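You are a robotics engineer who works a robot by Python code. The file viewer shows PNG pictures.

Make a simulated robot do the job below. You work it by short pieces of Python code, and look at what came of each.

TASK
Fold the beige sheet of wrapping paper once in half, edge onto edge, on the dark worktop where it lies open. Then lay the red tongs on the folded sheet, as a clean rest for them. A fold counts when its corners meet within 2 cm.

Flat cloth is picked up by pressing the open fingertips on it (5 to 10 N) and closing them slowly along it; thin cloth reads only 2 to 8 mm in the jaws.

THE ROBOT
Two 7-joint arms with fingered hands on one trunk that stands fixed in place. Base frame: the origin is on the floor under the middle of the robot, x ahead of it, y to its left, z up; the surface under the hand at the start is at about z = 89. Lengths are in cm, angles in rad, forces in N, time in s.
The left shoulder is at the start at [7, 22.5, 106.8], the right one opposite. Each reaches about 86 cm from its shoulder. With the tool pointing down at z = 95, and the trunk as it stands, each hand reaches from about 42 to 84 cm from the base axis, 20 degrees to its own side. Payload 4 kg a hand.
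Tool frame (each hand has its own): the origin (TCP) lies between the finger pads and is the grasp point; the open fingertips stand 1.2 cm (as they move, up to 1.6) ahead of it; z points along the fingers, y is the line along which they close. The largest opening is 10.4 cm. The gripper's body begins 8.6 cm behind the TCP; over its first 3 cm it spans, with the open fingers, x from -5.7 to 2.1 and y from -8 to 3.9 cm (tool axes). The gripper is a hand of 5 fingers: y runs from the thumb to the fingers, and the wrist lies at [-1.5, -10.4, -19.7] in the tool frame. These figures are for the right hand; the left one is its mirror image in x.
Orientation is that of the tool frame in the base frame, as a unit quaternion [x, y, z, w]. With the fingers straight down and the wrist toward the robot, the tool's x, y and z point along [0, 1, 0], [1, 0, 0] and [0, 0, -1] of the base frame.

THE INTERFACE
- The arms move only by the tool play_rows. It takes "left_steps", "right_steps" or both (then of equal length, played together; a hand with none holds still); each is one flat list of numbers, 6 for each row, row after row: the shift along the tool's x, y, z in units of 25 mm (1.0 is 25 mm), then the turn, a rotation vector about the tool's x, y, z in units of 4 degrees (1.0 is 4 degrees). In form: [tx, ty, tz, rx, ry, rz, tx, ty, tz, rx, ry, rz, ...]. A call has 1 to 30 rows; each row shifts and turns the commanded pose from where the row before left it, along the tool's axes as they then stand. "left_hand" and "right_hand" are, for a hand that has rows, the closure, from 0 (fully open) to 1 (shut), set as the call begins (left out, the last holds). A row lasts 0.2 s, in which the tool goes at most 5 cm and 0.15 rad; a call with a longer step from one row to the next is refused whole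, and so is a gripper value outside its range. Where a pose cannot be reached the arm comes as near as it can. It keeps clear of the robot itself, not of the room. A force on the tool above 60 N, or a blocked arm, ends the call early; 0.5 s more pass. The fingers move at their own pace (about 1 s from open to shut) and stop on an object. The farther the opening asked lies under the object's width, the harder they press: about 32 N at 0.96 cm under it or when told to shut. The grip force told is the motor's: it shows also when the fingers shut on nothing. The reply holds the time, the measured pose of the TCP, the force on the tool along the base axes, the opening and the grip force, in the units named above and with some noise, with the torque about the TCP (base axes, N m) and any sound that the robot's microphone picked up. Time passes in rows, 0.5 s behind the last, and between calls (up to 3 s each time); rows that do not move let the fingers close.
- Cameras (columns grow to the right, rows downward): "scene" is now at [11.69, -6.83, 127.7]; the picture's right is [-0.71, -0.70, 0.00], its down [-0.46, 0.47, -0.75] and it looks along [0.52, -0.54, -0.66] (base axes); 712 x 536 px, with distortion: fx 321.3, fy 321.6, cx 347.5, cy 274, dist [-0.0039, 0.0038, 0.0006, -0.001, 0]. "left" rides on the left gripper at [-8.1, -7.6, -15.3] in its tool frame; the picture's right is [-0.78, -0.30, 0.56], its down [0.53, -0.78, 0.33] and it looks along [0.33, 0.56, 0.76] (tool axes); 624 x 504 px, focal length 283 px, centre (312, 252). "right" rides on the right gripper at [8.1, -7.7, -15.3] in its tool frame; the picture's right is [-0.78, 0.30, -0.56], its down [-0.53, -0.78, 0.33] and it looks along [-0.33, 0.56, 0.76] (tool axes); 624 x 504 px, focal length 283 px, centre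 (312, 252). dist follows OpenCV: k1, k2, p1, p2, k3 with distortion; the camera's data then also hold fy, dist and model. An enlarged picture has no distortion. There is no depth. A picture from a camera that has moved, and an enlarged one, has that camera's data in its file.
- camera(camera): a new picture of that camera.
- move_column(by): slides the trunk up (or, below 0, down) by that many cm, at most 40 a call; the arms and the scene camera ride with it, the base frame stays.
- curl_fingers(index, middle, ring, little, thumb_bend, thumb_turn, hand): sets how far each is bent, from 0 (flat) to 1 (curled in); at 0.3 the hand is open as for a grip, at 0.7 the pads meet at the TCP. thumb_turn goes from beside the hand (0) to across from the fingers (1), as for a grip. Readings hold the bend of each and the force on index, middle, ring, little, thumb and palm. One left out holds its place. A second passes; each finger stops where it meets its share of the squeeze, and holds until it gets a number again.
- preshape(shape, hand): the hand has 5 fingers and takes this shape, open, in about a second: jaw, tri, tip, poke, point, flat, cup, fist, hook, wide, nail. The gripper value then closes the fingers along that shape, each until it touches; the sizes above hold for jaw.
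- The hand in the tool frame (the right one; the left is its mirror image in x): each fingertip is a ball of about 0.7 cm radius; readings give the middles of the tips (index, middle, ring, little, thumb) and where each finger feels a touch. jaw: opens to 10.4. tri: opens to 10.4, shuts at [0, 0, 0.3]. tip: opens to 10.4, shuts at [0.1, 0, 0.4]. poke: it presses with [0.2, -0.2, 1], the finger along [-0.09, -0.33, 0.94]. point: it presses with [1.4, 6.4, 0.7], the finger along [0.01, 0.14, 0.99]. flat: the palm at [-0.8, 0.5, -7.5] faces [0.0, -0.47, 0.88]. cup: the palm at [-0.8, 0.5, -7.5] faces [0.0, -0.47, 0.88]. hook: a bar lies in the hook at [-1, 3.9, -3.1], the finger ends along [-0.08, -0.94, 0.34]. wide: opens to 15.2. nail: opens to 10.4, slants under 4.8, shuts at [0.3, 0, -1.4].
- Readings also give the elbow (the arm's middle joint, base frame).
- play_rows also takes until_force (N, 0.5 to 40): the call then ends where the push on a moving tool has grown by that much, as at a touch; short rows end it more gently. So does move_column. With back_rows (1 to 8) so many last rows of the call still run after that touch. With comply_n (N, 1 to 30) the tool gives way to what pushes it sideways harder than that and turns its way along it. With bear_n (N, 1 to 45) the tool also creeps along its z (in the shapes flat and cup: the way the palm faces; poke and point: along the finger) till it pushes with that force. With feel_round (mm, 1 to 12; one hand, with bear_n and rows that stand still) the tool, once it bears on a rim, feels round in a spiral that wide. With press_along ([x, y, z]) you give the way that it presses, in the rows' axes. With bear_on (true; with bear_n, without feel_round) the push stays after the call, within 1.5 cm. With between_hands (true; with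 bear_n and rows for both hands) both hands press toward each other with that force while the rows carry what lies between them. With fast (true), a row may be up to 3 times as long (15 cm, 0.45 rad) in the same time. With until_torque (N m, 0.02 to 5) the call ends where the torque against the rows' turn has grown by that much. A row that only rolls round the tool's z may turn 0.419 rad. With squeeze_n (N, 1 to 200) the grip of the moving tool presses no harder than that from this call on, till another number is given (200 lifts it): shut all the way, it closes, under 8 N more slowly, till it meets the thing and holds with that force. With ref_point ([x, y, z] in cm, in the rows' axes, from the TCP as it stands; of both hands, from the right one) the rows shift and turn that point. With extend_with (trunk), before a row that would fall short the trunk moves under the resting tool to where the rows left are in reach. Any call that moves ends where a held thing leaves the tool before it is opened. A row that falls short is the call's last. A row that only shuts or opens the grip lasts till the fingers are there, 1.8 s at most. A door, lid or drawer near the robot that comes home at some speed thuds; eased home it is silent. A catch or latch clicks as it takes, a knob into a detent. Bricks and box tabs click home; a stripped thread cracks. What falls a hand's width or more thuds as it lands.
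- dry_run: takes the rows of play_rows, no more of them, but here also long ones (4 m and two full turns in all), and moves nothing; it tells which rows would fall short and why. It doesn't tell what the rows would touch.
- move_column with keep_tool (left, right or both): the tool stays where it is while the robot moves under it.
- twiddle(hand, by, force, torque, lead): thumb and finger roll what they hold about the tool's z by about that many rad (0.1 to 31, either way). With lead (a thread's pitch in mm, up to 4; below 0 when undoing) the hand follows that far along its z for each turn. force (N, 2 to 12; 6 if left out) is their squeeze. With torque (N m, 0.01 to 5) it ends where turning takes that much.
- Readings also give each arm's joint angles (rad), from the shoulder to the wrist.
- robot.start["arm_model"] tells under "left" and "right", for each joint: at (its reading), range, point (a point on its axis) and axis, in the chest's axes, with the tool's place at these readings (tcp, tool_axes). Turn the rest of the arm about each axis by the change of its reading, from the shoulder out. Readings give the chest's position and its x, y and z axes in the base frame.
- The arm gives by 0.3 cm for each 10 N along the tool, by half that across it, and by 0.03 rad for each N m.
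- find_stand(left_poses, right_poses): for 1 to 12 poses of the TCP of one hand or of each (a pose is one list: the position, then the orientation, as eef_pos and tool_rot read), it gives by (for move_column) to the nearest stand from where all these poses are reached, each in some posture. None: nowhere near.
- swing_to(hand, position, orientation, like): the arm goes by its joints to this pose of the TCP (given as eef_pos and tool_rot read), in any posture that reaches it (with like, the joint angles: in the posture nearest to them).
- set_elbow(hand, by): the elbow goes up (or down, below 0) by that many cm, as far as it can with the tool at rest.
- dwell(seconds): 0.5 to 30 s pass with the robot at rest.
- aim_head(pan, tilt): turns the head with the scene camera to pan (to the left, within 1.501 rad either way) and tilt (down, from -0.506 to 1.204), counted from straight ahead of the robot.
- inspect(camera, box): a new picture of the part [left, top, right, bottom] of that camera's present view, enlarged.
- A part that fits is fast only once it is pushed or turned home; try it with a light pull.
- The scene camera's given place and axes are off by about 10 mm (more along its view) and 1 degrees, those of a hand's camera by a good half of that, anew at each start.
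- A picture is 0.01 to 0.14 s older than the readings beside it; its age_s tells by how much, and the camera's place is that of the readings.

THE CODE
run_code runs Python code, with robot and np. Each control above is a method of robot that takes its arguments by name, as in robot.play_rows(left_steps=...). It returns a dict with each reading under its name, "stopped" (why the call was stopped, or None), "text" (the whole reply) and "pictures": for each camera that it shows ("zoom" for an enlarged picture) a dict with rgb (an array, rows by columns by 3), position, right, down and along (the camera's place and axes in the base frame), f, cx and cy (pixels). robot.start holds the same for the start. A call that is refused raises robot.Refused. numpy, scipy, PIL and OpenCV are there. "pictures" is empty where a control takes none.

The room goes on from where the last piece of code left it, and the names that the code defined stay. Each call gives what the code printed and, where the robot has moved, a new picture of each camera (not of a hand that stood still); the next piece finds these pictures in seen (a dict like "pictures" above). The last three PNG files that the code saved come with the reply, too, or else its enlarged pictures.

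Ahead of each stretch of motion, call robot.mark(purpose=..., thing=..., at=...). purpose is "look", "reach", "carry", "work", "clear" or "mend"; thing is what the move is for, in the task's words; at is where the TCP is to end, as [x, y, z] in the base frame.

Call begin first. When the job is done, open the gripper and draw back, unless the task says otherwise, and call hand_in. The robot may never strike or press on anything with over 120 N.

Request:
begin()

```text
The code runs in /workdir/runs/start0.
t: 0.0
left_eef_pos: [55.56, -2.09, 109.14]
left_tool_rot: [0.707, 0.707, 0.0, 0.0]
left_contact_force: [-0.5, -0.6, 0.2]
left_moment: [0.02, 0.01, -0.05]
left_grip_width: 10.34
left_grasp_force: 0.2
left_shape: jaw
left_bend: [0.3, 0.3, 0.3, 0.3, 0.3, 0.97]
left_finger forces: [0.0, 0.0, 0.1, 0.0, 0.0, 0.0]
left_fingertips: [[-0.64, 5.8, 0.27], [1.15, 5.95, 0.36], [2.76, 5.98, 0.06], [4.3, 5.69, -1.94], [0.01, -5.88, 0.13]]
left_joint angles: [1.761, 0.159, -1.115, 1.494, 1.07, -1.874, 1.152]
left_elbow: [38.98, 26.17, 113.76]
right_eef_pos: [26.58, -35.28, 112.41]
right_tool_rot: [0.707, 0.707, 0.0, -0.001]
right_contact_force: [-0.3, -0.2, -0.7]
right_moment: [0.01, 0.01, 0.01]
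right_grip_width: 10.36
right_grasp_force: 0.1
right_shape: jaw
right_bend: [0.3, 0.3, 0.3, 0.3, 0.3, 0.97]
right_finger forces: [0.0, 0.1, 0.1, 0.0, 0.1, 0.0]
right_fingertips: [[0.47, 5.81, 0.32], [-1.11, 5.86, 0.38], [-2.86, 5.87, -0.04], [-4.35, 5.64, -1.91], [0.01, -5.96, 0.23]]
right_joint angles: [1.011, 1.616, 0.19, 2.278, 1.986, -1.953, 0.784]
right_elbow: [6.46, -55.35, 109.22]
trunk travel left (down, up): [-56.3, 37.7]
chest position: [0.08, 0.01, 106.67]
chest axes: [[1.0, -0.0002, -0.0001], [0.0002, 1.0, 0.0002], [0.0001, -0.0002, 1.0]]
head pan, tilt: [-0.796, 0.723]
at 0 s; pictures: scene, right, left
```

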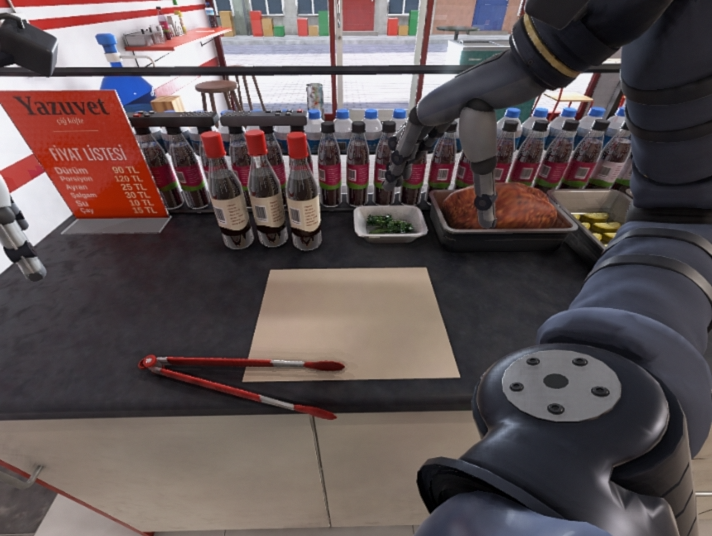

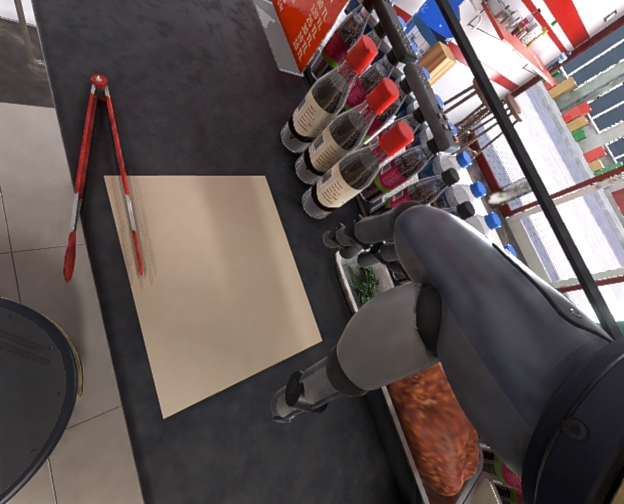

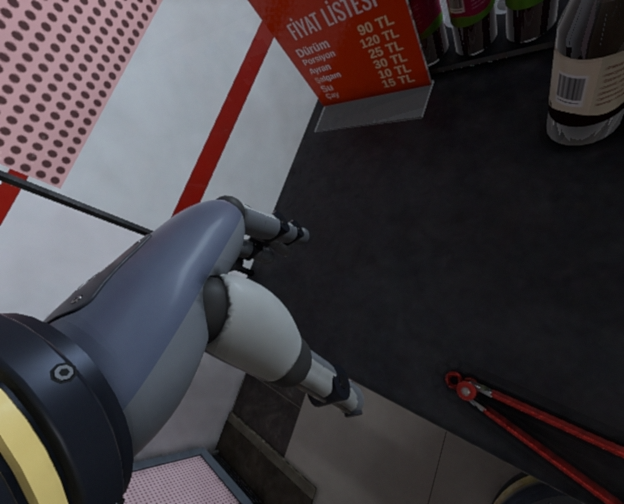

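```python
import numpy as np, cv2
from PIL import Image
S=robot.start
for k,v in S.items():
    if k not in('pictures','text'): print(k, v)
for c,p in S['pictures'].items():
    print(c,{k:v for k,v in p.items() if k!='rgb'})
z1=robot.inspect(camera='scene',box=[120,240,480,440])
z2=robot.inspect(camera='right',box=[40,50,350,440])
print({k:v for k,v in z1['pictures']['zoom'].items() if k!='rgb'}, z1['pictures']['zoom']['rgb'].shape)
print({k:v for k,v in z2['pictures']['zoom'].items() if k!='rgb'}, z2['pictures']['zoom']['rgb'].shape)
```

```text
stopped None
t 0.0
left_eef_pos [55.56, -2.09, 109.14]
left_tool_rot [0.707, 0.707, 0.0, 0.0]
left_contact_force [-0.5, -0.6, 0.2]
left_moment [0.02, 0.01, -0.05]
left_grip_width 10.34
left_grasp_force 0.2
left_shape jaw
left_bend [0.3, 0.3, 0.3, 0.3, 0.3, 0.97]
left_finger forces [0.0, 0.0, 0.1, 0.0, 0.0, 0.0]
left_fingertips [[-0.64, 5.8, 0.27], [1.15, 5.95, 0.36], [2.76, 5.98, 0.06], [4.3, 5.69, -1.94], [0.01, -5.88, 0.13]]
left_joint angles [1.761, 0.159, -1.115, 1.494, 1.07, -1.874, 1.152]
left_elbow [38.98, 26.17, 113.76]
right_eef_pos [26.58, -35.28, 112.41]
right_tool_rot [0.707, 0.707, 0.0, -0.001]
right_contact_force [-0.3, -0.2, -0.7]
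right_moment [0.01, 0.01, 0.01]
right_grip_width 10.36
right_grasp_force 0.1
right_shape jaw
right_bend [0.3, 0.3, 0.3, 0.3, 0.3, 0.97]
right_finger forces [0.0, 0.1, 0.1, 0.0, 0.1, 0.0]
right_fingertips [[0.47, 5.81, 0.32], [-1.11, 5.86, 0.38], [-2.86, 5.87, -0.04], [-4.35, 5.64, -1.91], [0.01, -5.96, 0.23]]
right_joint angles [1.011, 1.616, 0.19, 2.278, 1.986, -1.953, 0.784]
right_elbow [6.46, -55.35, 109.22]
trunk travel left (down, up) [-56.3, 37.7]
chest position [0.08, 0.01, 106.67]
chest axes [[1.0, -0.0002, -0.0001], [0.0002, 1.0, 0.0002], [0.0001, -0.0002, 1.0]]
head pan, tilt [-0.796, 0.723]
arm_model {'left': {'at': [1.76139, 0.15935, -1.11439, 1.49453, 1.07041, -1.87483, 1.15227], 'range': [[-1.15192, 2.96706], [-0.40143, 2.56563], [-2.56563, 2.56563], [0.03491, 2.51327], [-2.86234, 2.86234], [-2.00713, 2.00713], [-3.00197, 3.00197]], 'point': [[6.98, 15.52, 0.0], [6.98, 22.52, 0.0], [16.58, 24.09, 1.86], [39.09, 25.98, 7.1], [42.3, 17.79, 12.09], [45.04, -0.58, 22.06], [48.35, -0.59, 17.67]], 'axis': [[0.0, -1.0, 0.0002], [-0.1896, 0.0002, 0.9819], [-0.9694, -0.1587, -0.1872], [0.2388, -0.4352, -0.8681], [-0.13, 0.8715, -0.4728], [-0.7298, -0.4069, -0.5494], [-0.6015, 0.0001, 0.7989]], 'slides': [False, False, False, False, False, False, False], 'tcp': [55.48, -2.09, 2.33], 'tool_axes': [[-0.0003, 1.0, -0.0004], [1.0, 0.0003, -0.0004], [-0.0004, -0.0004, -1.0]]}, 'right': {'at': [1.0102, 1.6167, 0.18989, 2.27731, 1.98566, -1.9525, 0.78365], 'range': [[-1.15192, 2.96706], [-0.40143, 2.56563], [-2.56563, 2.56563], [0.03491, 2.51327], [-2.86234, 2.86234], [-2.00713, 2.00713], [-3.00197, 3.00197]], 'point': [[6.98, -15.48, 0.01], [6.98, -22.48, 0.01], [6.6, -32.37, 0.25], [6.43, -55.43, 2.69], [9.82, -50.44, 10.81], [16.16, -36.63, 25.42], [19.47, -36.63, 21.03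]], 'axis': [[0.0, -1.0, 0.0002], [-0.5315, -0.0001, -0.847], [-0.0389, -0.9989, 0.0246], [-0.9313, 0.0451, 0.3615], [0.3008, 0.6552, 0.693], [0.5635, -0.7083, 0.4251], [0.602, -0.0003, -0.7985]], 'slides': [False, False, False, False, False, False, False], 'tcp': [26.61, -35.13, 5.7], 'tool_axes': [[0.0002, 1.0, -0.0002], [1.0, -0.0002, 0.0002], [0.0002, -0.0002, -1.0]]}}
scene {'position': array([ 11.69,  -6.83, 127.7 ]), 'right': array([-0.7143, -0.6998,  0.    ]), 'down': array([-0.4631,  0.4728, -0.7497]), 'along': array([ 0.5246, -0.5355, -0.6618]), 'f': 321.3, 'cx': 347.5, 'cy': 274.0, 'fy': 321.6, 'dist': array([-0.0039,  0.0038,  0.0006, -0.001 ,  0.    ]), 'model': 'radial', 'age_s': 0.025}
right {'position': array([ 18.99, -27.01, 127.78]), 'right': array([ 0.2964, -0.7757,  0.5571]), 'down': array([-0.7762, -0.5356, -0.3328]), 'along': array([ 0.5565, -0.3338, -0.7608]), 'f': 283.1, 'cx': 312.0, 'cy': 252.0, 'age_s': 0.045}
left {'position': array([ 48.07, -10.27, 124.38]), 'right': array([-0.2967, -0.776 , -0.5566]), 'down': array([-0.7772,  0.5348, -0.3316]), 'along': array([ 0.555 ,  0.3341, -0.7618]), 'f': 283.1, 'cx': 312.0, 'cy': 252.0, 'age_s': 0.029}
{'position': array([ 11.69,  -6.83, 127.7 ]), 'right': array([-0.7143, -0.6998,  0.    ]), 'down': array([-0.4631,  0.4728, -0.7497]), 'along': array([ 0.5246, -0.5355, -0.6618]), 'f': 635.2, 'cx': 449.3, 'cy': 138.9, 'age_s': 0.025} (539, 712, 3)
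{'position': array([ 18.99, -27.01, 127.78]), 'right': array([ 0.2964, -0.7757,  0.5571]), 'down': array([-0.7762, -0.5356, -0.3328]), 'along': array([ 0.5565, -0.3338, -0.7608]), 'f': 365.9, 'cx': 403.2, 'cy': 261.0, 'age_s': 0.045} (504, 624, 3)
at 0 s; pictures: 002_zoom.png, 003_zoom.png
```

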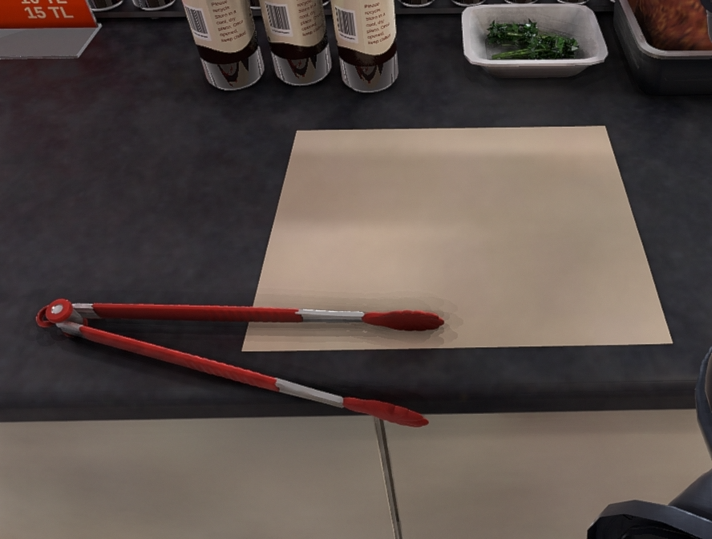

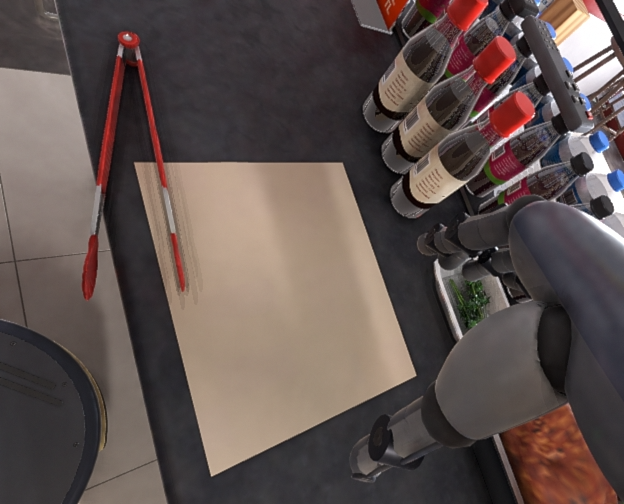

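```python
def ray(p,u,v):
    fy=p.get('fy',p['f'])
    x=(u-p['cx'])/p['f']; y=(v-p['cy'])/fy
    if 'dist' in p:
        K=np.array([[p['f'],0,p['cx']],[0,fy,p['cy']],[0,0,1]])
        x,y=cv2.undistortPoints(np.array([[[u,v]]],float),K,np.array(p['dist']))[0,0]
    d=np.array(p['along'])+x*np.array(p['right'])+y*np.array(p['down'])
    return np.array(p['position'],float),d/np.linalg.norm(d)
def onz(p,u,v,z):
    o,d=ray(p,u,v); return o+d*(z-o[2])/d[2]
def tri(*obs):
    A=np.zeros((3,3));b=np.zeros(3);R=[]
    for p,u,v in obs:
        o,d=ray(p,u,v);M=np.eye(3)-np.outer(d,d);A+=M;b+=M@o;R.append((o,M))
    X=np.linalg.solve(A,b)
    return X,[round(float(np.linalg.norm(M@(X-o))),2) for o,M in R]
def proj(p,X):
    d=np.array(X)-p['position'];z=d@p['along']
    return np.array([p['cx']+p['f']*(d@p['right'])/z,p['cy']+p.get('fy',p['f'])*(d@p['down'])/z])
np.set_printoptions(precision=2,suppress=True)
a=z1['pictures']['zoom'];b=z2['pictures']['zoom'];L=S['pictures']['left']
pts={'NL':((242.5,351),(134.5,162.5)),'FL':((297,130.5),(343,163)),'FR':((605,126),(416,376)),'NR':((672.5,343),(211,476)),'pivot':((59,308),(128,38)),'tipfar':((444,322),(183,291)),'tipnear':((428,422),(87,299))}
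for k,(p,q) in pts.items():
    print(k,tri((a,*p),(b,*q)),onz(a,*p,89),onz(b,*q,89))
print(tri((a,59,308),(b,128,38),(L,467,390)), onz(L,467,390,91))
z3=robot.inspect(camera='scene',box=[130,335,250,425])
z4=robot.inspect(camera='scene',box=[230,335,350,425])
z5=robot.inspect(camera='left',box=[430,350,624,504])
```

```text
NL (array([ 38.55, -13.26,  88.01]), [0.56, 0.56]) [ 37.25 -13.19  89.  ] [ 38.65 -13.37  89.  ]
FL (array([ 56.74, -30.48,  86.66]), [0.6, 0.6]) [ 53.36 -29.03  89.  ] [ 55.35 -30.2   89.  ]
FR (array([ 35.  , -53.31,  85.76]), [0.03, 0.03]) [ 33.17 -49.72  89.  ] [ 33.79 -51.27  89.  ]
NR (array([ 17.22, -34.75,  87.67]), [0.01, 0.01]) [ 17.04 -33.82  89.  ] [ 17.27 -34.49  89.  ]
pivot (array([48.35, -5.82, 91.13]), [0.71, 0.71]) [49.44 -5.92 89.  ] [51.01 -4.14 89.  ]
tipfar (array([ 29.48, -24.05,  89.14]), [0.33, 0.33]) [ 29.19 -24.17  89.  ] [ 29.85 -23.93  89.  ]
tipnear (array([ 25.4 , -18.54,  88.75]), [0.32, 0.32]) [ 24.99 -18.54  89.  ] [ 25.66 -18.48  89.  ]
(array([48.44, -5.74, 91.03]), [0.73, 0.7, 0.09]) [48.44 -5.65 91.  ]
at 0 s; pictures: 004_zoom.png, 005_zoom.png, 006_zoom.png
```

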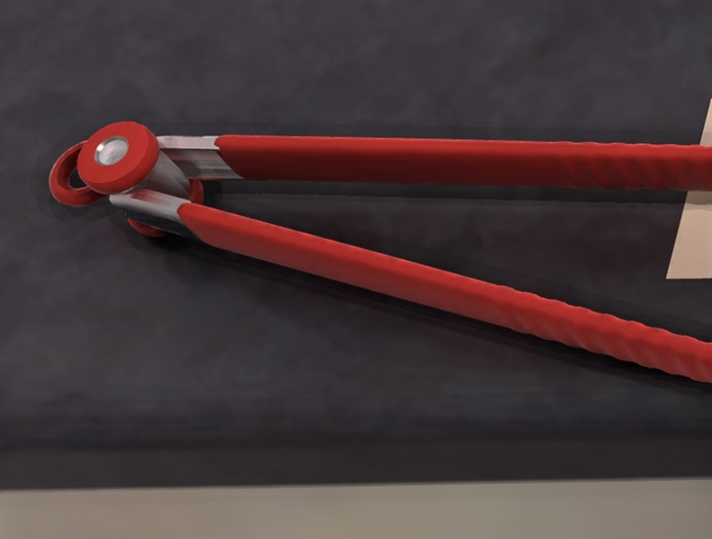

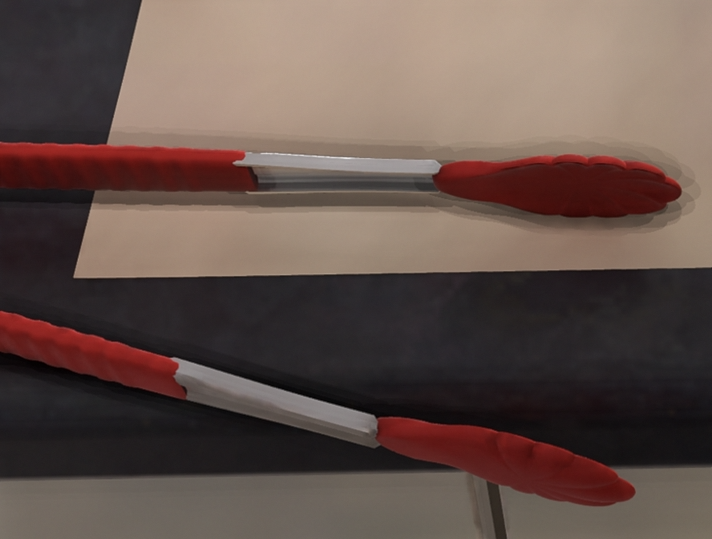

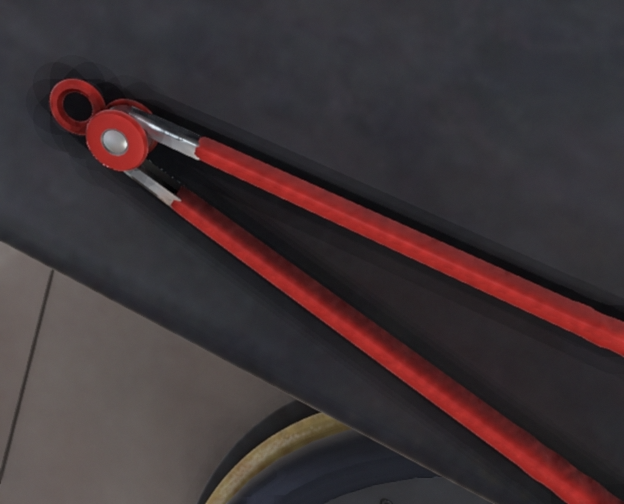

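```python
from scipy.spatial.transform import Rotation as Rot, Slerp
E=np.array([1,1,0])/2**.5; N=np.array([1,-1,0])/2**.5; Z=np.array([0,0,1.])
def en(p): p=np.asarray(p); return np.array([p@E,p@N,p[2]])
def B(e,n,z): return e*E+n*N+z*Z
sc=S['pictures']['scene'];R0=S['pictures']['right']
for k,(p,q) in pts.items():
    print(k,en(onz(a,*p,88.5)),en(onz(b,*q,88.5)))
print('bottle3 base',en(onz(a,370,92,88.5)),en(onz(b,405,215,88.5)))
print('bottle3 cap',en(tri((sc,297,134),(R0,407,130))[0]))
print('bottle1 cap',en(tri((sc,211,134),(R0,369,42))[0]))
print('tray',en(onz(a,470,65,91.5)),en(onz(a,605,60,91.5)))
print('meat tray',en(onz(sc,443,232,95)),en(onz(sc,578,230,95)))
print('edge',en(onz(b,60,0,88.5)),en(onz(b,168,504,88.5)),en(onz(L,310,360,88.5)),en(onz(L,560,495,88.5)))
print('wall',en(onz(L,315,105,88.5)),en(onz(L,272,215,88.5)))
# bar: intersect planes
def plane(p,u1,v1,u2,v2):
    o,d1=ray(p,u1,v1);_,d2=ray(p,u2,v2);n=np.cross(d1,d2);n/=np.linalg.norm(n);return n,n@o
n1,c1=plane(sc,60,72,600,69);n2,c2=plane(R0,443,0,612,330)
for e in(-20,0,20):
    print('bar',en(np.linalg.solve(np.array([n1,n2,E]),[c1,c2,e])))
z6=robot.inspect(camera='scene',box=[180,0,540,270])
```

```text
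NL [17.19 35.96 88.5 ] [18.18 36.84 88.5 ]
FL [17.38 58.85 88.5 ] [18.09 60.85 88.5 ]
FR [-11.9  59.2  88.5] [-12.45  60.51  88.5 ]
NR [-12.06  36.26  88.5 ] [-12.26  36.66  88.5 ]
pivot [31.13 39.48 88.5 ] [33.64 39.08 88.5 ]
tipfar [ 3.55 38.05 88.5 ] [ 4.31 38.1  88.5 ]
tipnear [ 4.57 31.   88.5 ] [ 5.22 31.2  88.5 ]
bottle3 base [10.97 64.79 88.5 ] [ 9.27 68.43 88.5 ]
bottle3 cap [ 11.77  70.58 109.91]
bottle1 cap [ 26.06  69.69 110.41]
tray [ 0.85 65.15 91.5 ] [-12.71  65.89  91.5 ]
meat tray [-14.33  61.42  95.  ] [-39.19  61.86  95.  ]
edge [37.03 34.02 88.5 ] [-12.73  33.38  88.5 ] [49.8  33.13 88.5 ] [22.45 33.22 88.5 ]
wall [69.49 79.9  88.5 ] [69.25 54.13 88.5 ]
bar [-20.  141.  107.4]
bar [ -0.   148.58 106.1 ]
bar [ 20.   156.17 104.8 ]
at 0 s; pictures: 007_zoom.png
```

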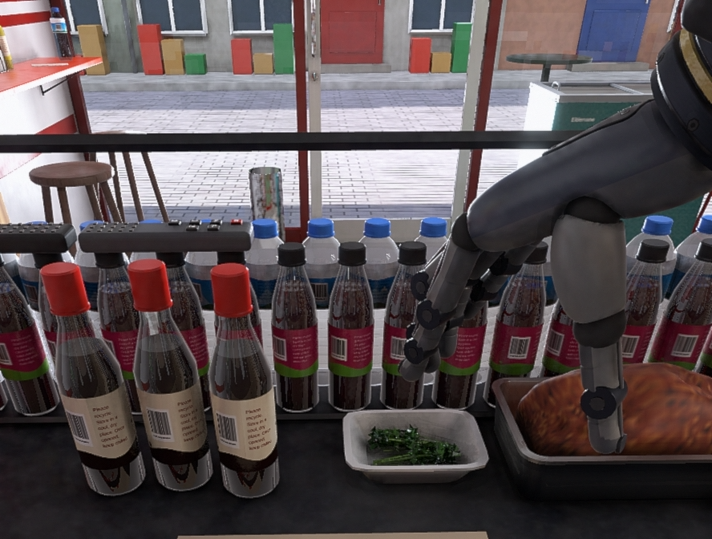

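```python
acc=[]
for i in range(6):
    r=robot.inspect(camera='right',box=[90,160,340,430]); acc.append(r['pictures']['zoom']['rgb'].astype(float))
m=np.mean(acc,0).mean(2)
g=cv2.GaussianBlur(m,(0,0),1.2)-cv2.GaussianBlur(m,(0,0),12)
Image.fromarray(np.clip(128+g*30,0,255).astype(np.uint8)).save('hp.png')
r=robot.inspect(camera='scene',box=[400,335,480,395]); Image.fromarray(r['pictures']['zoom']['rgb']).save('c1.png')
r=robot.inspect(camera='right',box=[50,150,170,300]); Image.fromarray(r['pictures']['zoom']['rgb']).save('c2.png')

def Rt(yaw_deg,tilt_deg=0,roll_deg=0):
    # tool z down, y along N turned by yaw (ccw from above); tilt>0: fingers lean toward +y
    y=Rot.from_rotvec(np.radians(yaw_deg)*Z).apply(N); z=-Z; x=np.cross(y,z)
    R=Rot.from_matrix(np.array([x,y,z]).T)
    return R*Rot.from_rotvec([-np.radians(tilt_deg),0,0])*Rot.from_rotvec([0,np.radians(roll_deg),0])
def pose(p,R): return [float(v) for v in list(p)+list(R.as_quat())]
print(Rt(0,30).as_matrix().T, [en(v) for v in Rt(0,30).as_matrix().T])
for nm,P in {'far2near':[pose(B(3,57,89.5),Rt(0)),pose(B(3,48,101),Rt(0,15)),pose(B(3,39,91),Rt(0,30))],
 'near2far':[pose(B(3,40,89.5),Rt(0,20)),pose(B(3,48,101),Rt(0,-10)),pose(B(3,58,91),Rt(0,-35))],
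 'corner far2near':[pose(B(-10,57,89.5),Rt(0)),pose(B(-10,48,101),Rt(0,15)),pose(B(-10,39,91),Rt(0,30))],
 'right2left':[pose(B(-9,48,89.5),Rt(90,20)),pose(B(3,48,103),Rt(90,-10)),pose(B(15,48,91),Rt(90,-35))],
 'left2right':[pose(B(15,48,89.5),Rt(90,0)),pose(B(3,48,103),Rt(90,15)),pose(B(-9,48,91),Rt(90,30))]}.items():
    print(nm,robot.find_stand(right_poses=P)['text'])
print(robot.find_stand(left_poses=[pose(B(19.3,36.7,90),Rt(-8))])['text'])
```

```text
[[ 0.71  0.71  0.  ]
 [ 0.61 -0.61  0.5 ]
 [ 0.35 -0.35 -0.87]] [array([1., 0., 0.]), array([-0.  ,  0.87,  0.5 ]), array([-0.  ,  0.5 , -0.87])]
far2near by: -30.0
near2far by: 20.0
corner far2near by: -30.0
right2left by: 0.0
left2right by: 0.0
by: 0.0
at 0 s; pictures: scene, hp.png, c1.png, c2.png
```

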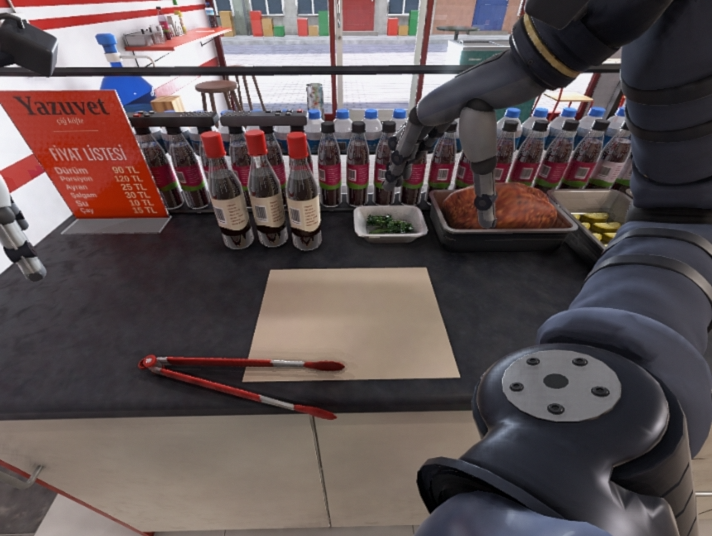

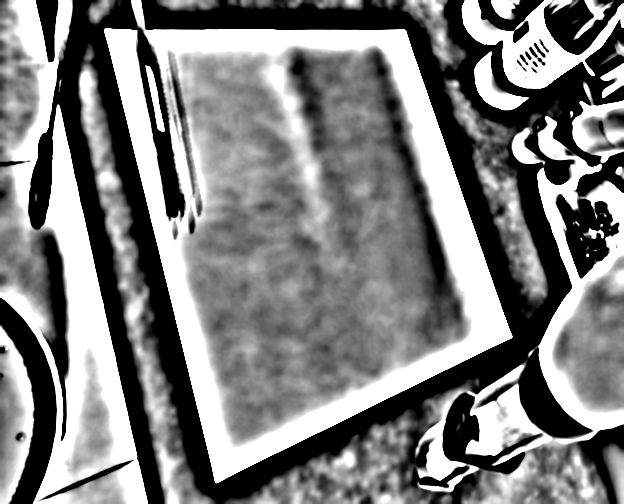

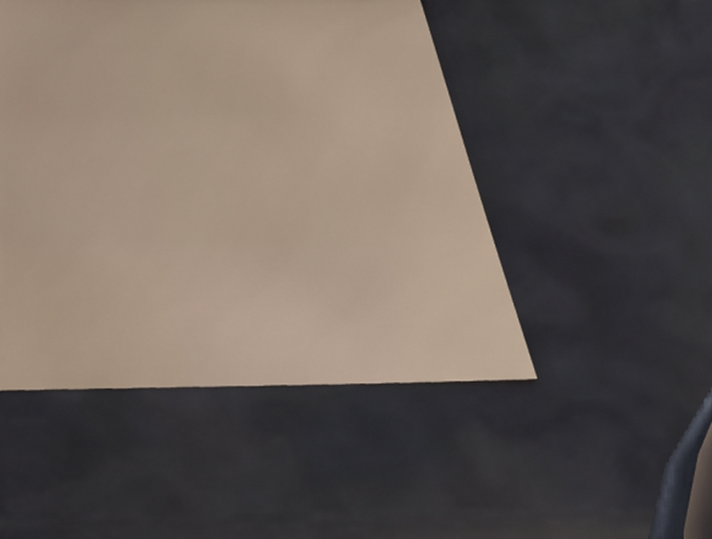

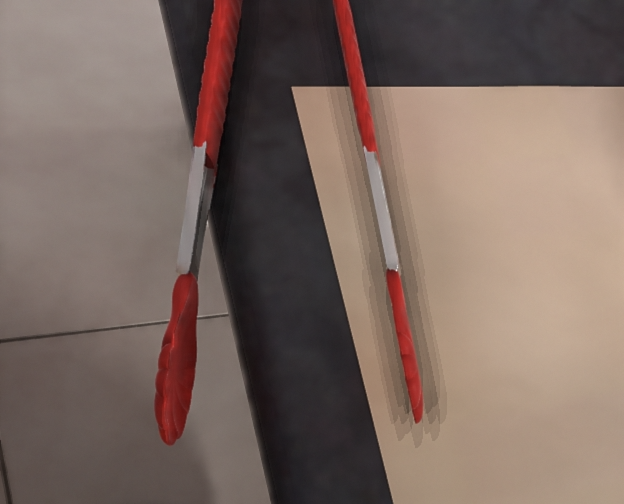

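```python
from scipy.interpolate import CubicSpline, PchipInterpolator
last=S
CMD={h:(np.array(S[h+'_eef_pos']),Rot.from_quat(S[h+'_tool_rot'])) for h in('left','right')}
def meas(h,r=None):
    r=r or last
    return np.array(r[h+'_eef_pos']),Rot.from_quat(r[h+'_tool_rot'])
def sample(start,wps,n,ease=True):
    P=np.array([start[0]]+[w[0] for w in wps]);Rs=[start[1]]+[w[1] for w in wps]
    d=[max(np.linalg.norm(P[i+1]-P[i]),25*(Rs[i].inv()*Rs[i+1]).magnitude(),1e-3) for i in range(len(wps))]
    s=np.r_[0,np.cumsum(d)];s/=s[-1]
    rv=np.array([(Rs[0].inv()*R).as_rotvec() for R in Rs])
    fp=PchipInterpolator(s,P);fr=PchipInterpolator(s,rv)
    t=np.arange(1,n+1)/n
    if ease: t=0.35*t+0.65*(3*t**2-2*t**3)
    return [(fp(u),Rs[0]*Rot.from_rotvec(fr(u))) for u in t]
def rows(start,poses):
    out=[];p,R=start
    for q,Q in poses:
        out+=list(R.inv().apply(q-p)/2.5)+list((R.inv()*Q).as_rotvec()/np.radians(4));p,R=q,Q
    return [float(v) for v in out]
def show(r,hands=('left','right')):
    print('t',r['t'],'stopped',r['stopped'])
    for h in hands:
        p,R=meas(h,r)
        print(h,'enz',en(p),'y',en(R.apply([0,1,0])),'z',en(R.apply([0,0,1])),'F',en(r[h+'_contact_force']),'M',r[h+'_moment'],'w',r[h+'_grip_width'],'gf',r[h+'_grasp_force'])
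        print('   ff',r[h+'_finger forces'],'tips',r[h+'_fingertips'],'elbow',en(r[h+'_elbow']),'q',r[h+'_joint angles'])
def play(left=None,right=None,dry=False,**kw):
    global last
    args={}
    if left: args['left_steps']=rows(CMD['left'],left)
    if right: args['right_steps']=rows(CMD['right'],right)
    if dry:
        print(robot.dry_run(**args)['text']);return
    r=robot.play_rows(**args,**kw);last=r
    for h,ps in(('left',left),('right',right)):
        if ps: CMD[h]=meas(h,r) if (r['stopped'] or 'bear_n' in kw or 'until_force' in kw) else ps[-1]
    show(r,[h for h,ps in(('left',left),('right',right)) if ps])
    return r
def L3(p): return [float(v) for v in p]
tgt=(B(19.6,36.9,95.5),Rt(-8))
path=sample(CMD['left'],[(B(22.5,37.5,100.5),Rt(-1)),tgt],12)
play(left=path,dry=True)
robot.mark(purpose='reach',thing='red tongs',at=L3(B(19.6,36.9,89.8)))
r=play(left=path,left_hand=0.25)
```

```text
every row is in reach
left fingertips at the last pose, as now bent (base frame): [[42.9, -17.3, 95.2], [44.3, -16.3, 95.1], [45.8, -15.4, 95.5], [46.8, -14.2, 97.4], [36.4, -7.6, 95.3]]
t 2.9 stopped None
left enz [19.45 36.78 95.41] y [-0.14  0.99  0.  ] z [ 0.  0. -1.] F [0.35 0.64 0.6 ] M [0.02, 0.03, -0.04] w 7.83 gf 0.1
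   ff [0.0, 0.0, 0.1, 0.1, 0.0, 0.0] tips [[-0.58, 4.55, 0.46], [1.12, 4.58, 0.41], [2.68, 4.71, 0.0], [4.33, 4.7, -1.4], [-0.02, -4.67, 0.36]] elbow [ 47.04   9.45 107.47] q [1.583, 0.183, -1.309, 1.976, 1.194, -1.386, 0.869]
at 3 s; pictures: scene, left
```

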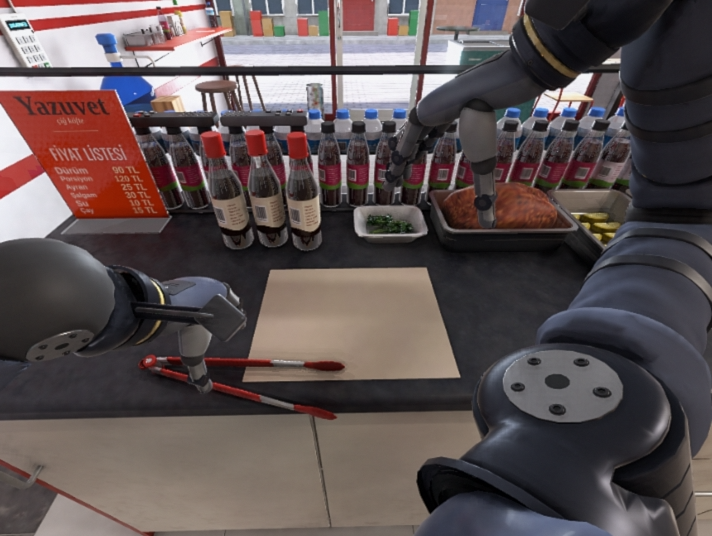

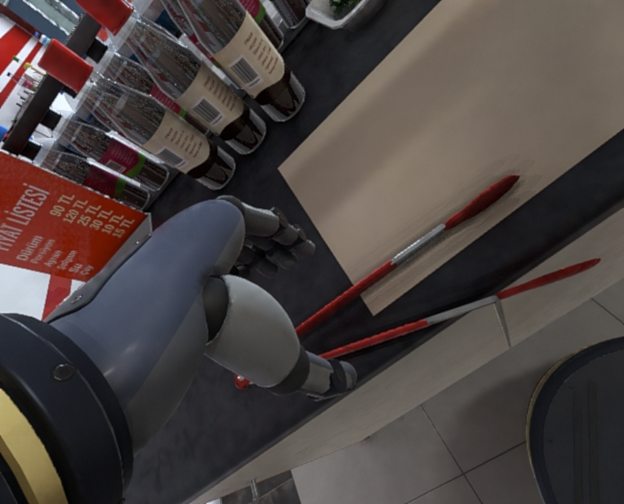

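```python
L1=seen['left']
from scipy.optimize import least_squares
obs={'scene':[(a,{'NL':(242.5,351),'FL':(297,130.5),'FR':(605,126),'NR':(672.5,343),'pivot':(59,308),'tipfar':(444,322),'tipnear':(428,422)})],
     'right':[(b,{'NL':(134.5,162.5),'FL':(343,163),'FR':(416,376),'NR':(211,476),'pivot':(128,38),'tipfar':(183,291),'tipnear':(87,299)})],
     'left':[(L,{'pivot':(467,390)}),(L1,{'NL':(374.5,315.5),'FL':(278,168),'tipfar':(520,176),'tipnear':(600,259.5)})]}
def corr(p,x):
    A=np.array([p['right'],p['down'],p['along']]).T
    A2=A@Rot.from_rotvec(np.radians(x[3:6])).as_matrix()
    q=dict(p);q['position']=np.array(p['position'])+A@x[:3];q['right'],q['down'],q['along']=A2.T
    return q
def P_of(x):
    e,n,z,th,w,h=x[18:24];u=np.array([np.cos(th),np.sin(th)]);v=np.array([-u[1],u[0]]);c=np.array([e,n])
    P={k:B(*(c+i*w/2*u+j*h/2*v),z) for k,(i,j) in {'NL':(1,-1),'FL':(1,1),'FR':(-1,1),'NR':(-1,-1)}.items()}
    for i,k in enumerate(['pivot','tipfar','tipnear']):P[k]=B(*x[24+3*i:27+3*i])
    return P
def res(x,zfix=None):
    P=P_of(x);o=[]
    for i,c in enumerate(['scene','right','left']):
        d=x[6*i:6*i+6];s=1 if c=='scene' else .55
        o+=list(d[:3]/(0.7*s))+list(d[3:]/(0.7*s))
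        for p,D in obs[c]:
            q=corr(p,d)
            for k,uv in D.items(): o+=list((proj(q,P[k])-uv)/1.2)
    if zfix: o.append((x[20]-zfix)/0.1)
    return np.array(o)
x0=np.r_[np.zeros(18),3,48,88.5,0,30,24,30,38,91,4,38,90,5,31,90]
sol=least_squares(res,x0);x=sol.x
print(x[:18].reshape(3,6),x[18:24],sol.cost)
print({k:en(v) for k,v in P_of(x).items()})
print(np.sqrt(np.diag(np.linalg.inv(sol.jac.T@sol.jac)))[18:])
```

```text
[[-0.27 -0.65 -1.09  0.12  0.06  0.46]
 [-0.14  0.05  0.18  0.08 -0.15 -0.31]
 [-0.02 -0.02  0.19  0.1   0.01  0.2 ]] [ 2.93 48.58 88.29 -0.   30.39 23.85] 3.5391600624065416
{'NL': array([18.12, 36.65, 88.29]), 'FL': array([18.13, 60.5 , 88.29]), 'FR': array([-12.26,  60.51,  88.29]), 'NR': array([-12.28,  36.67,  88.29]), 'pivot': array([30.38, 38.31, 91.44]), 'tipfar': array([ 3.88, 37.75, 89.83]), 'tipnear': array([ 4.98, 31.11, 88.92])}
[0.29 0.36 0.48 0.   0.36 0.32 0.18 0.25 0.42 0.27 0.25 0.46 0.26 0.2
 0.47]
at 3 s; pictures: none, as the robot has not moved
```

```python
Rg=Rt(-9)
zs=[94.3,92.9,91.5,90.5,89.9,89.5,89.1,88.7]
path=[(B(19.6,36.9,z),Rg) for z in zs]+[(B(19.6,36.9,89.1),Rg)]
r=play(left=path,until_force=2.5,back_rows=1)
print(r['text'])
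```

```text
t 6.3 stopped None
left enz [19.62 36.85 90.58] y [-0.15  0.99  0.  ] z [-0.  0. -1.] F [-0.14 -0.14  1.  ] M [-0.02, -0.04, -0.03] w 7.89 gf 0.1
   ff [0.0, 0.0, 0.0, 0.0, 0.1, 0.0] tips [[-0.58, 4.55, 0.46], [1.12, 4.58, 0.41], [2.68, 4.71, 0.0], [4.33, 4.7, -1.4], [-0.02, -4.67, 0.36]] elbow [ 47.45   8.82 105.13] q [1.504, 0.208, -1.398, 2.0, 1.091, -1.311, 0.873]
t: 6.3
left_eef_pos: [39.93, -12.18, 90.58]
left_tool_rot: [0.951, 0.31, 0.0, 0.001]
left_contact_force: [-0.2, 0.0, 1.0]
left_moment: [-0.02, -0.04, -0.03]
left_grip_width: 7.89
left_grasp_force: 0.1
left_shape: jaw
left_bend: [0.4, 0.4, 0.4, 0.4, 0.4, 0.99]
left_finger forces: [0.0, 0.0, 0.0, 0.0, 0.1, 0.0]
left_fingertips: [[-0.58, 4.55, 0.46], [1.12, 4.58, 0.41], [2.68, 4.71, 0.0], [4.33, 4.7, -1.4], [-0.02, -4.67, 0.36]]
left_joint angles: [1.504, 0.208, -1.398, 2.0, 1.091, -1.311, 0.873]
left_elbow: [39.79, 27.31, 105.13]
right_eef_pos: [26.58, -35.31, 112.4]
right_tool_rot: [0.707, 0.707, 0.0, -0.001]
right_contact_force: [0.0, -0.3, 0.0]
right_moment: [-0.02, -0.05, -0.04]
right_grip_width: 10.36
right_grasp_force: 0.0
right_shape: jaw
right_bend: [0.3, 0.3, 0.3, 0.3, 0.3, 0.97]
right_finger forces: [0.0, 0.0, 0.0, 0.0, 0.0, 0.1]
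right_fingertips: [[0.47, 5.81, 0.32], [-1.11, 5.86, 0.38], [-2.86, 5.87, -0.04], [-4.35, 5.64, -1.91], [0.01, -5.96, 0.23]]
right_joint angles: [1.042, 1.611, 0.161, 2.279, 1.983, -1.958, 0.785]
right_elbow: [6.74, -55.54, 109.22]
left joints allow a turn about the tool's z of: [2.793, -2.094]
a touch in row 6; it went on from row 9
trunk travel left (down, up): [-56.4, 37.6]
chest position: [0.02, 0.01, 106.75]
chest axes: [[1.0, 0.0, -0.0001], [0.0, 1.0, 0.0002], [0.0001, -0.0002, 1.0]]
head pan, tilt: [-0.796, 0.723]
at 6 s; pictures: scene, left
```

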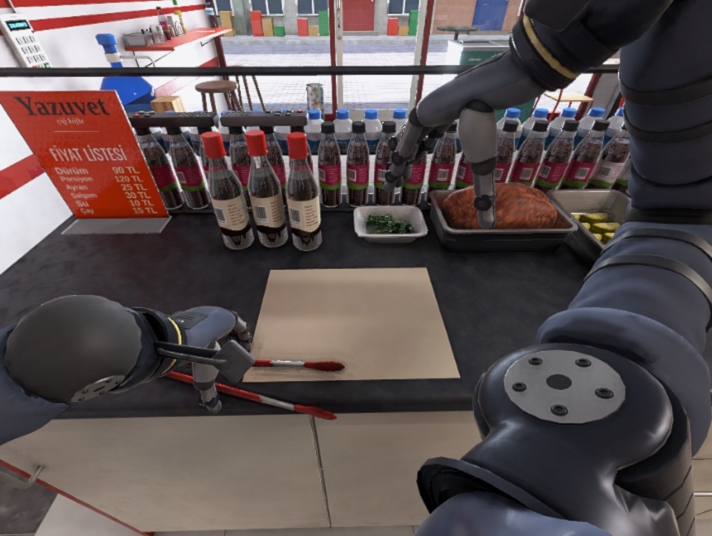

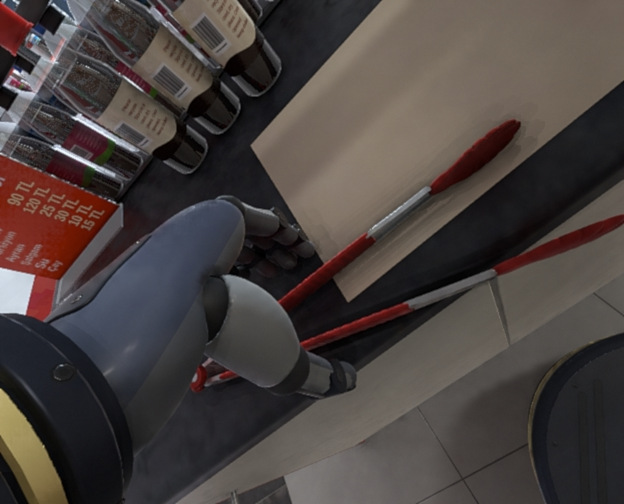

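```python
L2=seen['left']
obs['left'].append((L2,{'NL':(348.5,302.5),'FL':(250.5,146),'tipfar':(521,122)}))
sol=least_squares(lambda x:res(x,89.05),x0);x=sol.x
print(x[:18].reshape(3,6),x[18:24],sol.cost)
print({k:en(v) for k,v in P_of(x).items()})
r=play(left=[CMD['left']],left_hand=1.0,squeeze_n=20)
```

```text
[[-0.34 -0.93 -1.1   0.03 -0.07  0.45]
 [-0.26 -0.17  0.08  0.16 -0.21 -0.23]
 [-0.46 -0.05 -0.21  0.1   0.27  0.13]] [ 3.13 48.18 89.   -0.   29.97 23.47] 11.897389901146928
{'NL': array([18.09, 36.43, 89.  ]), 'FL': array([18.12, 59.9 , 89.  ]), 'FR': array([-11.84,  59.94,  89.  ]), 'NR': array([-11.87,  36.46,  89.  ]), 'pivot': array([30.33, 38.15, 91.96]), 'tipfar': array([ 4.01, 37.46, 90.71]), 'tipnear': array([ 5.12, 30.99, 89.59])}
t 8.6 stopped None
left enz [19.62 36.85 90.55] y [-0.15  0.99 -0.  ] z [-0. -0. -1.] F [-0.35 -0.49  0.7 ] M [-0.02, 0.0, -0.06] w 3.35 gf 20.0
   ff [2.5, 0.6, 1.1, 0.0, 6.1, 0.1] tips [[-0.62, 1.88, 0.35], [1.07, 1.87, 0.33], [2.61, 1.57, -0.03], [4.24, 1.75, -1.2], [0.06, -2.73, 0.3]] elbow [ 47.42   8.81 104.88] q [1.504, 0.208, -1.4, 2.0, 1.091, -1.311, 0.871]
at 9 s; pictures: scene, left
```

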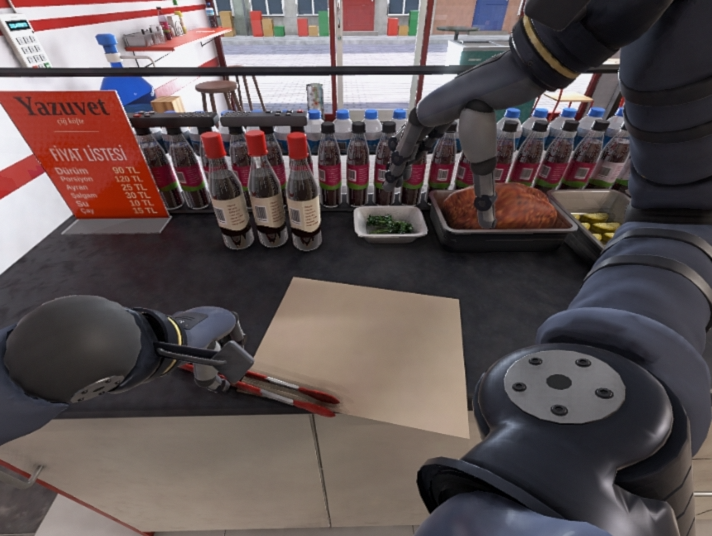

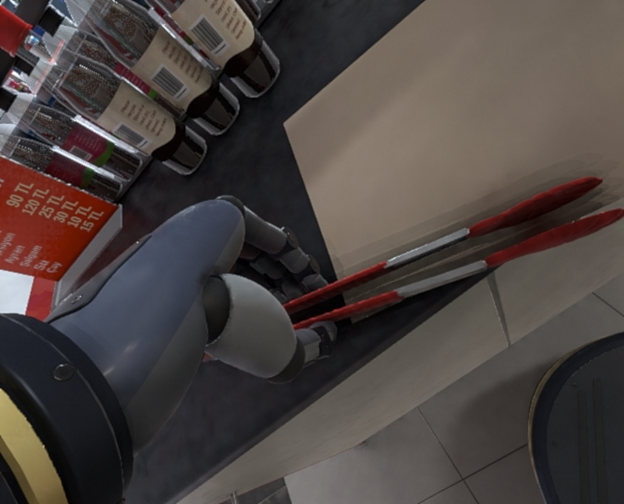

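```python
CAL={'scene':x[0:6].copy(),'right':x[6:12].copy(),'left':x[12:18].copy()}
def cam(c,box=None,name=None):
    if box is None: p=robot.camera(camera=c)['pictures'][c]
    else: p=robot.inspect(camera=c,box=box)['pictures']['zoom']
    if name: Image.fromarray(p['rgb']).save(name)
    return corr(p,CAL[c])
s1=cam('scene',[200,250,500,470],'s1.png')
r1=cam('right',None,'r1.png')
l1=cam('left',[250,130,624,430],'l1.png')
```

```text
at 9 s; pictures: s1.png, r1.png, l1.png
```

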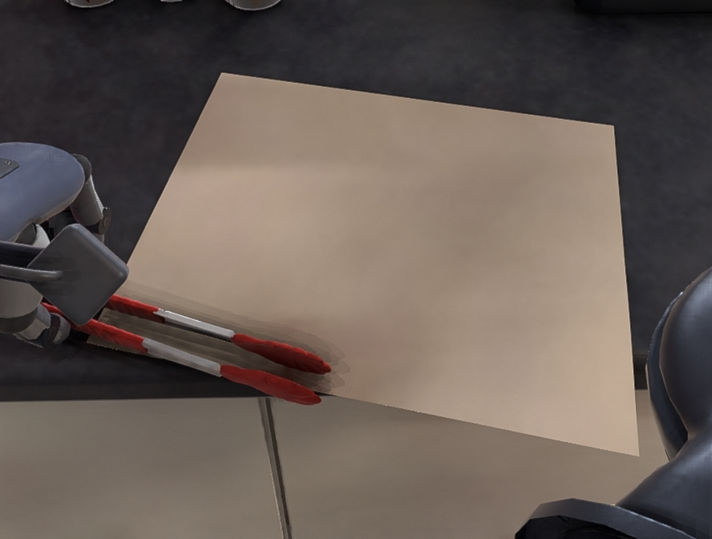

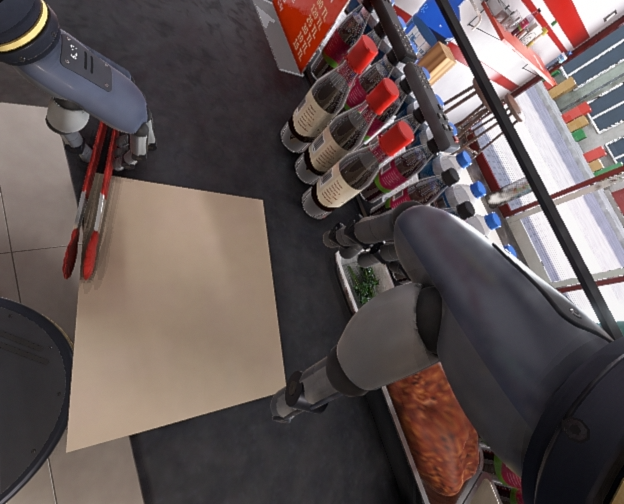

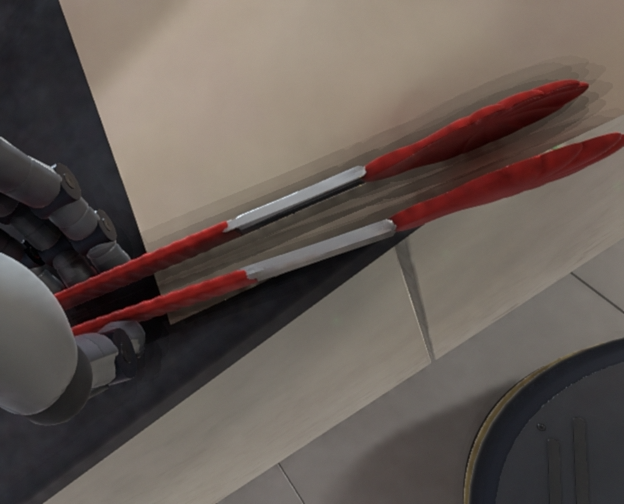

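```python
print('NL',en(onz(s1,87,342,89.05)),en(onz(l1,170,324,89.05)))
for k,(p,q) in {'FL':((221.5,72.5),(263,200)),'FR':((614,126),(286,393)),'NR':((639,456),(67,450.5))}.items():
    X,e_=tri((s1,*p),(r1,*q));print(k,en(X),e_,en(onz(s1,*p,89.05)),en(onz(r1,*q,89.05)))
print('edge',en(onz(r1,130,437,89)),en(onz(r1,143,503,89)),en(onz(s1,20,365,89)),en(onz(s1,20,385,89)))
print('tips',en(tri((s1,331,369),(l1,588,87))[0]),en(tri((s1,321,401),(l1,623,137))[0]))
```

```text
NL [18.57 35.07 89.05] [18.73 35.14 89.05]
FL [13.55 58.02 88.85] [0.0, 0.0] [13.5  57.79 89.05] [13.45 57.88 89.05]
FR [-15.91  51.17  89.13] [0.16, 0.16] [-15.79  51.31  89.05] [-16.08  51.15  89.05]
NR [-10.75  28.52  88.82] [0.07, 0.07] [-10.74  28.4   89.05] [-10.65  28.57  89.05]
edge [-12.08  33.29  89.  ] [-18.28  33.15  89.  ] [21.97 33.79 89.  ] [21.62 32.65 89.  ]
tips [ 4.71 32.49 90.56] [ 5.21 31.05 90.13]
at 9 s; pictures: none, as the robot has not moved
```

```python
CMD['left']=meas('left')
hold=(B(39,42,101),Rt(-20))
path=sample(CMD['left'],[(B(19.7,36.9,93.5),Rt(-9)),(B(25,38,99),Rt(-12)),hold],12)
play(left=path,dry=True)
robot.mark(purpose='carry',thing='red tongs',at=L3(hold[0]))
r=play(left=path)
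s2=cam('scene',[200,250,500,470],'s2.png')
r2=cam('right',None,'r2.png')
```

```text
every row is in reach
left fingertips at the last pose, as now bent (base frame): [[57.1, -3.4, 100.9], [58.8, -3.0, 100.9], [60.3, -2.5, 101.1], [61.8, -1.9, 102.3], [56.6, -0.5, 101.0]]
t 11.9 stopped None
left enz [ 38.9   42.08 100.98] y [-0.34  0.94  0.01] z [-0.    0.01 -1.  ] F [-0.14  0.14 -0.6 ] M [0.03, -0.08, -0.01] w 0.8 gf 20.2
   ff [9.0, 6.8, 0.6, 0.0, 16.5, 0.0] tips [[-0.58, 0.74, 0.3], [1.06, 0.66, 0.3], [2.72, 0.94, -0.1], [4.33, 1.43, -1.21], [-0.05, -1.48, 0.18]] elbow [ 50.01   4.79 108.36] q [1.583, 0.34, -1.148, 1.415, 1.553, -1.344, -0.063]
at 12 s; pictures: scene, left, s2.png, r2.png
```

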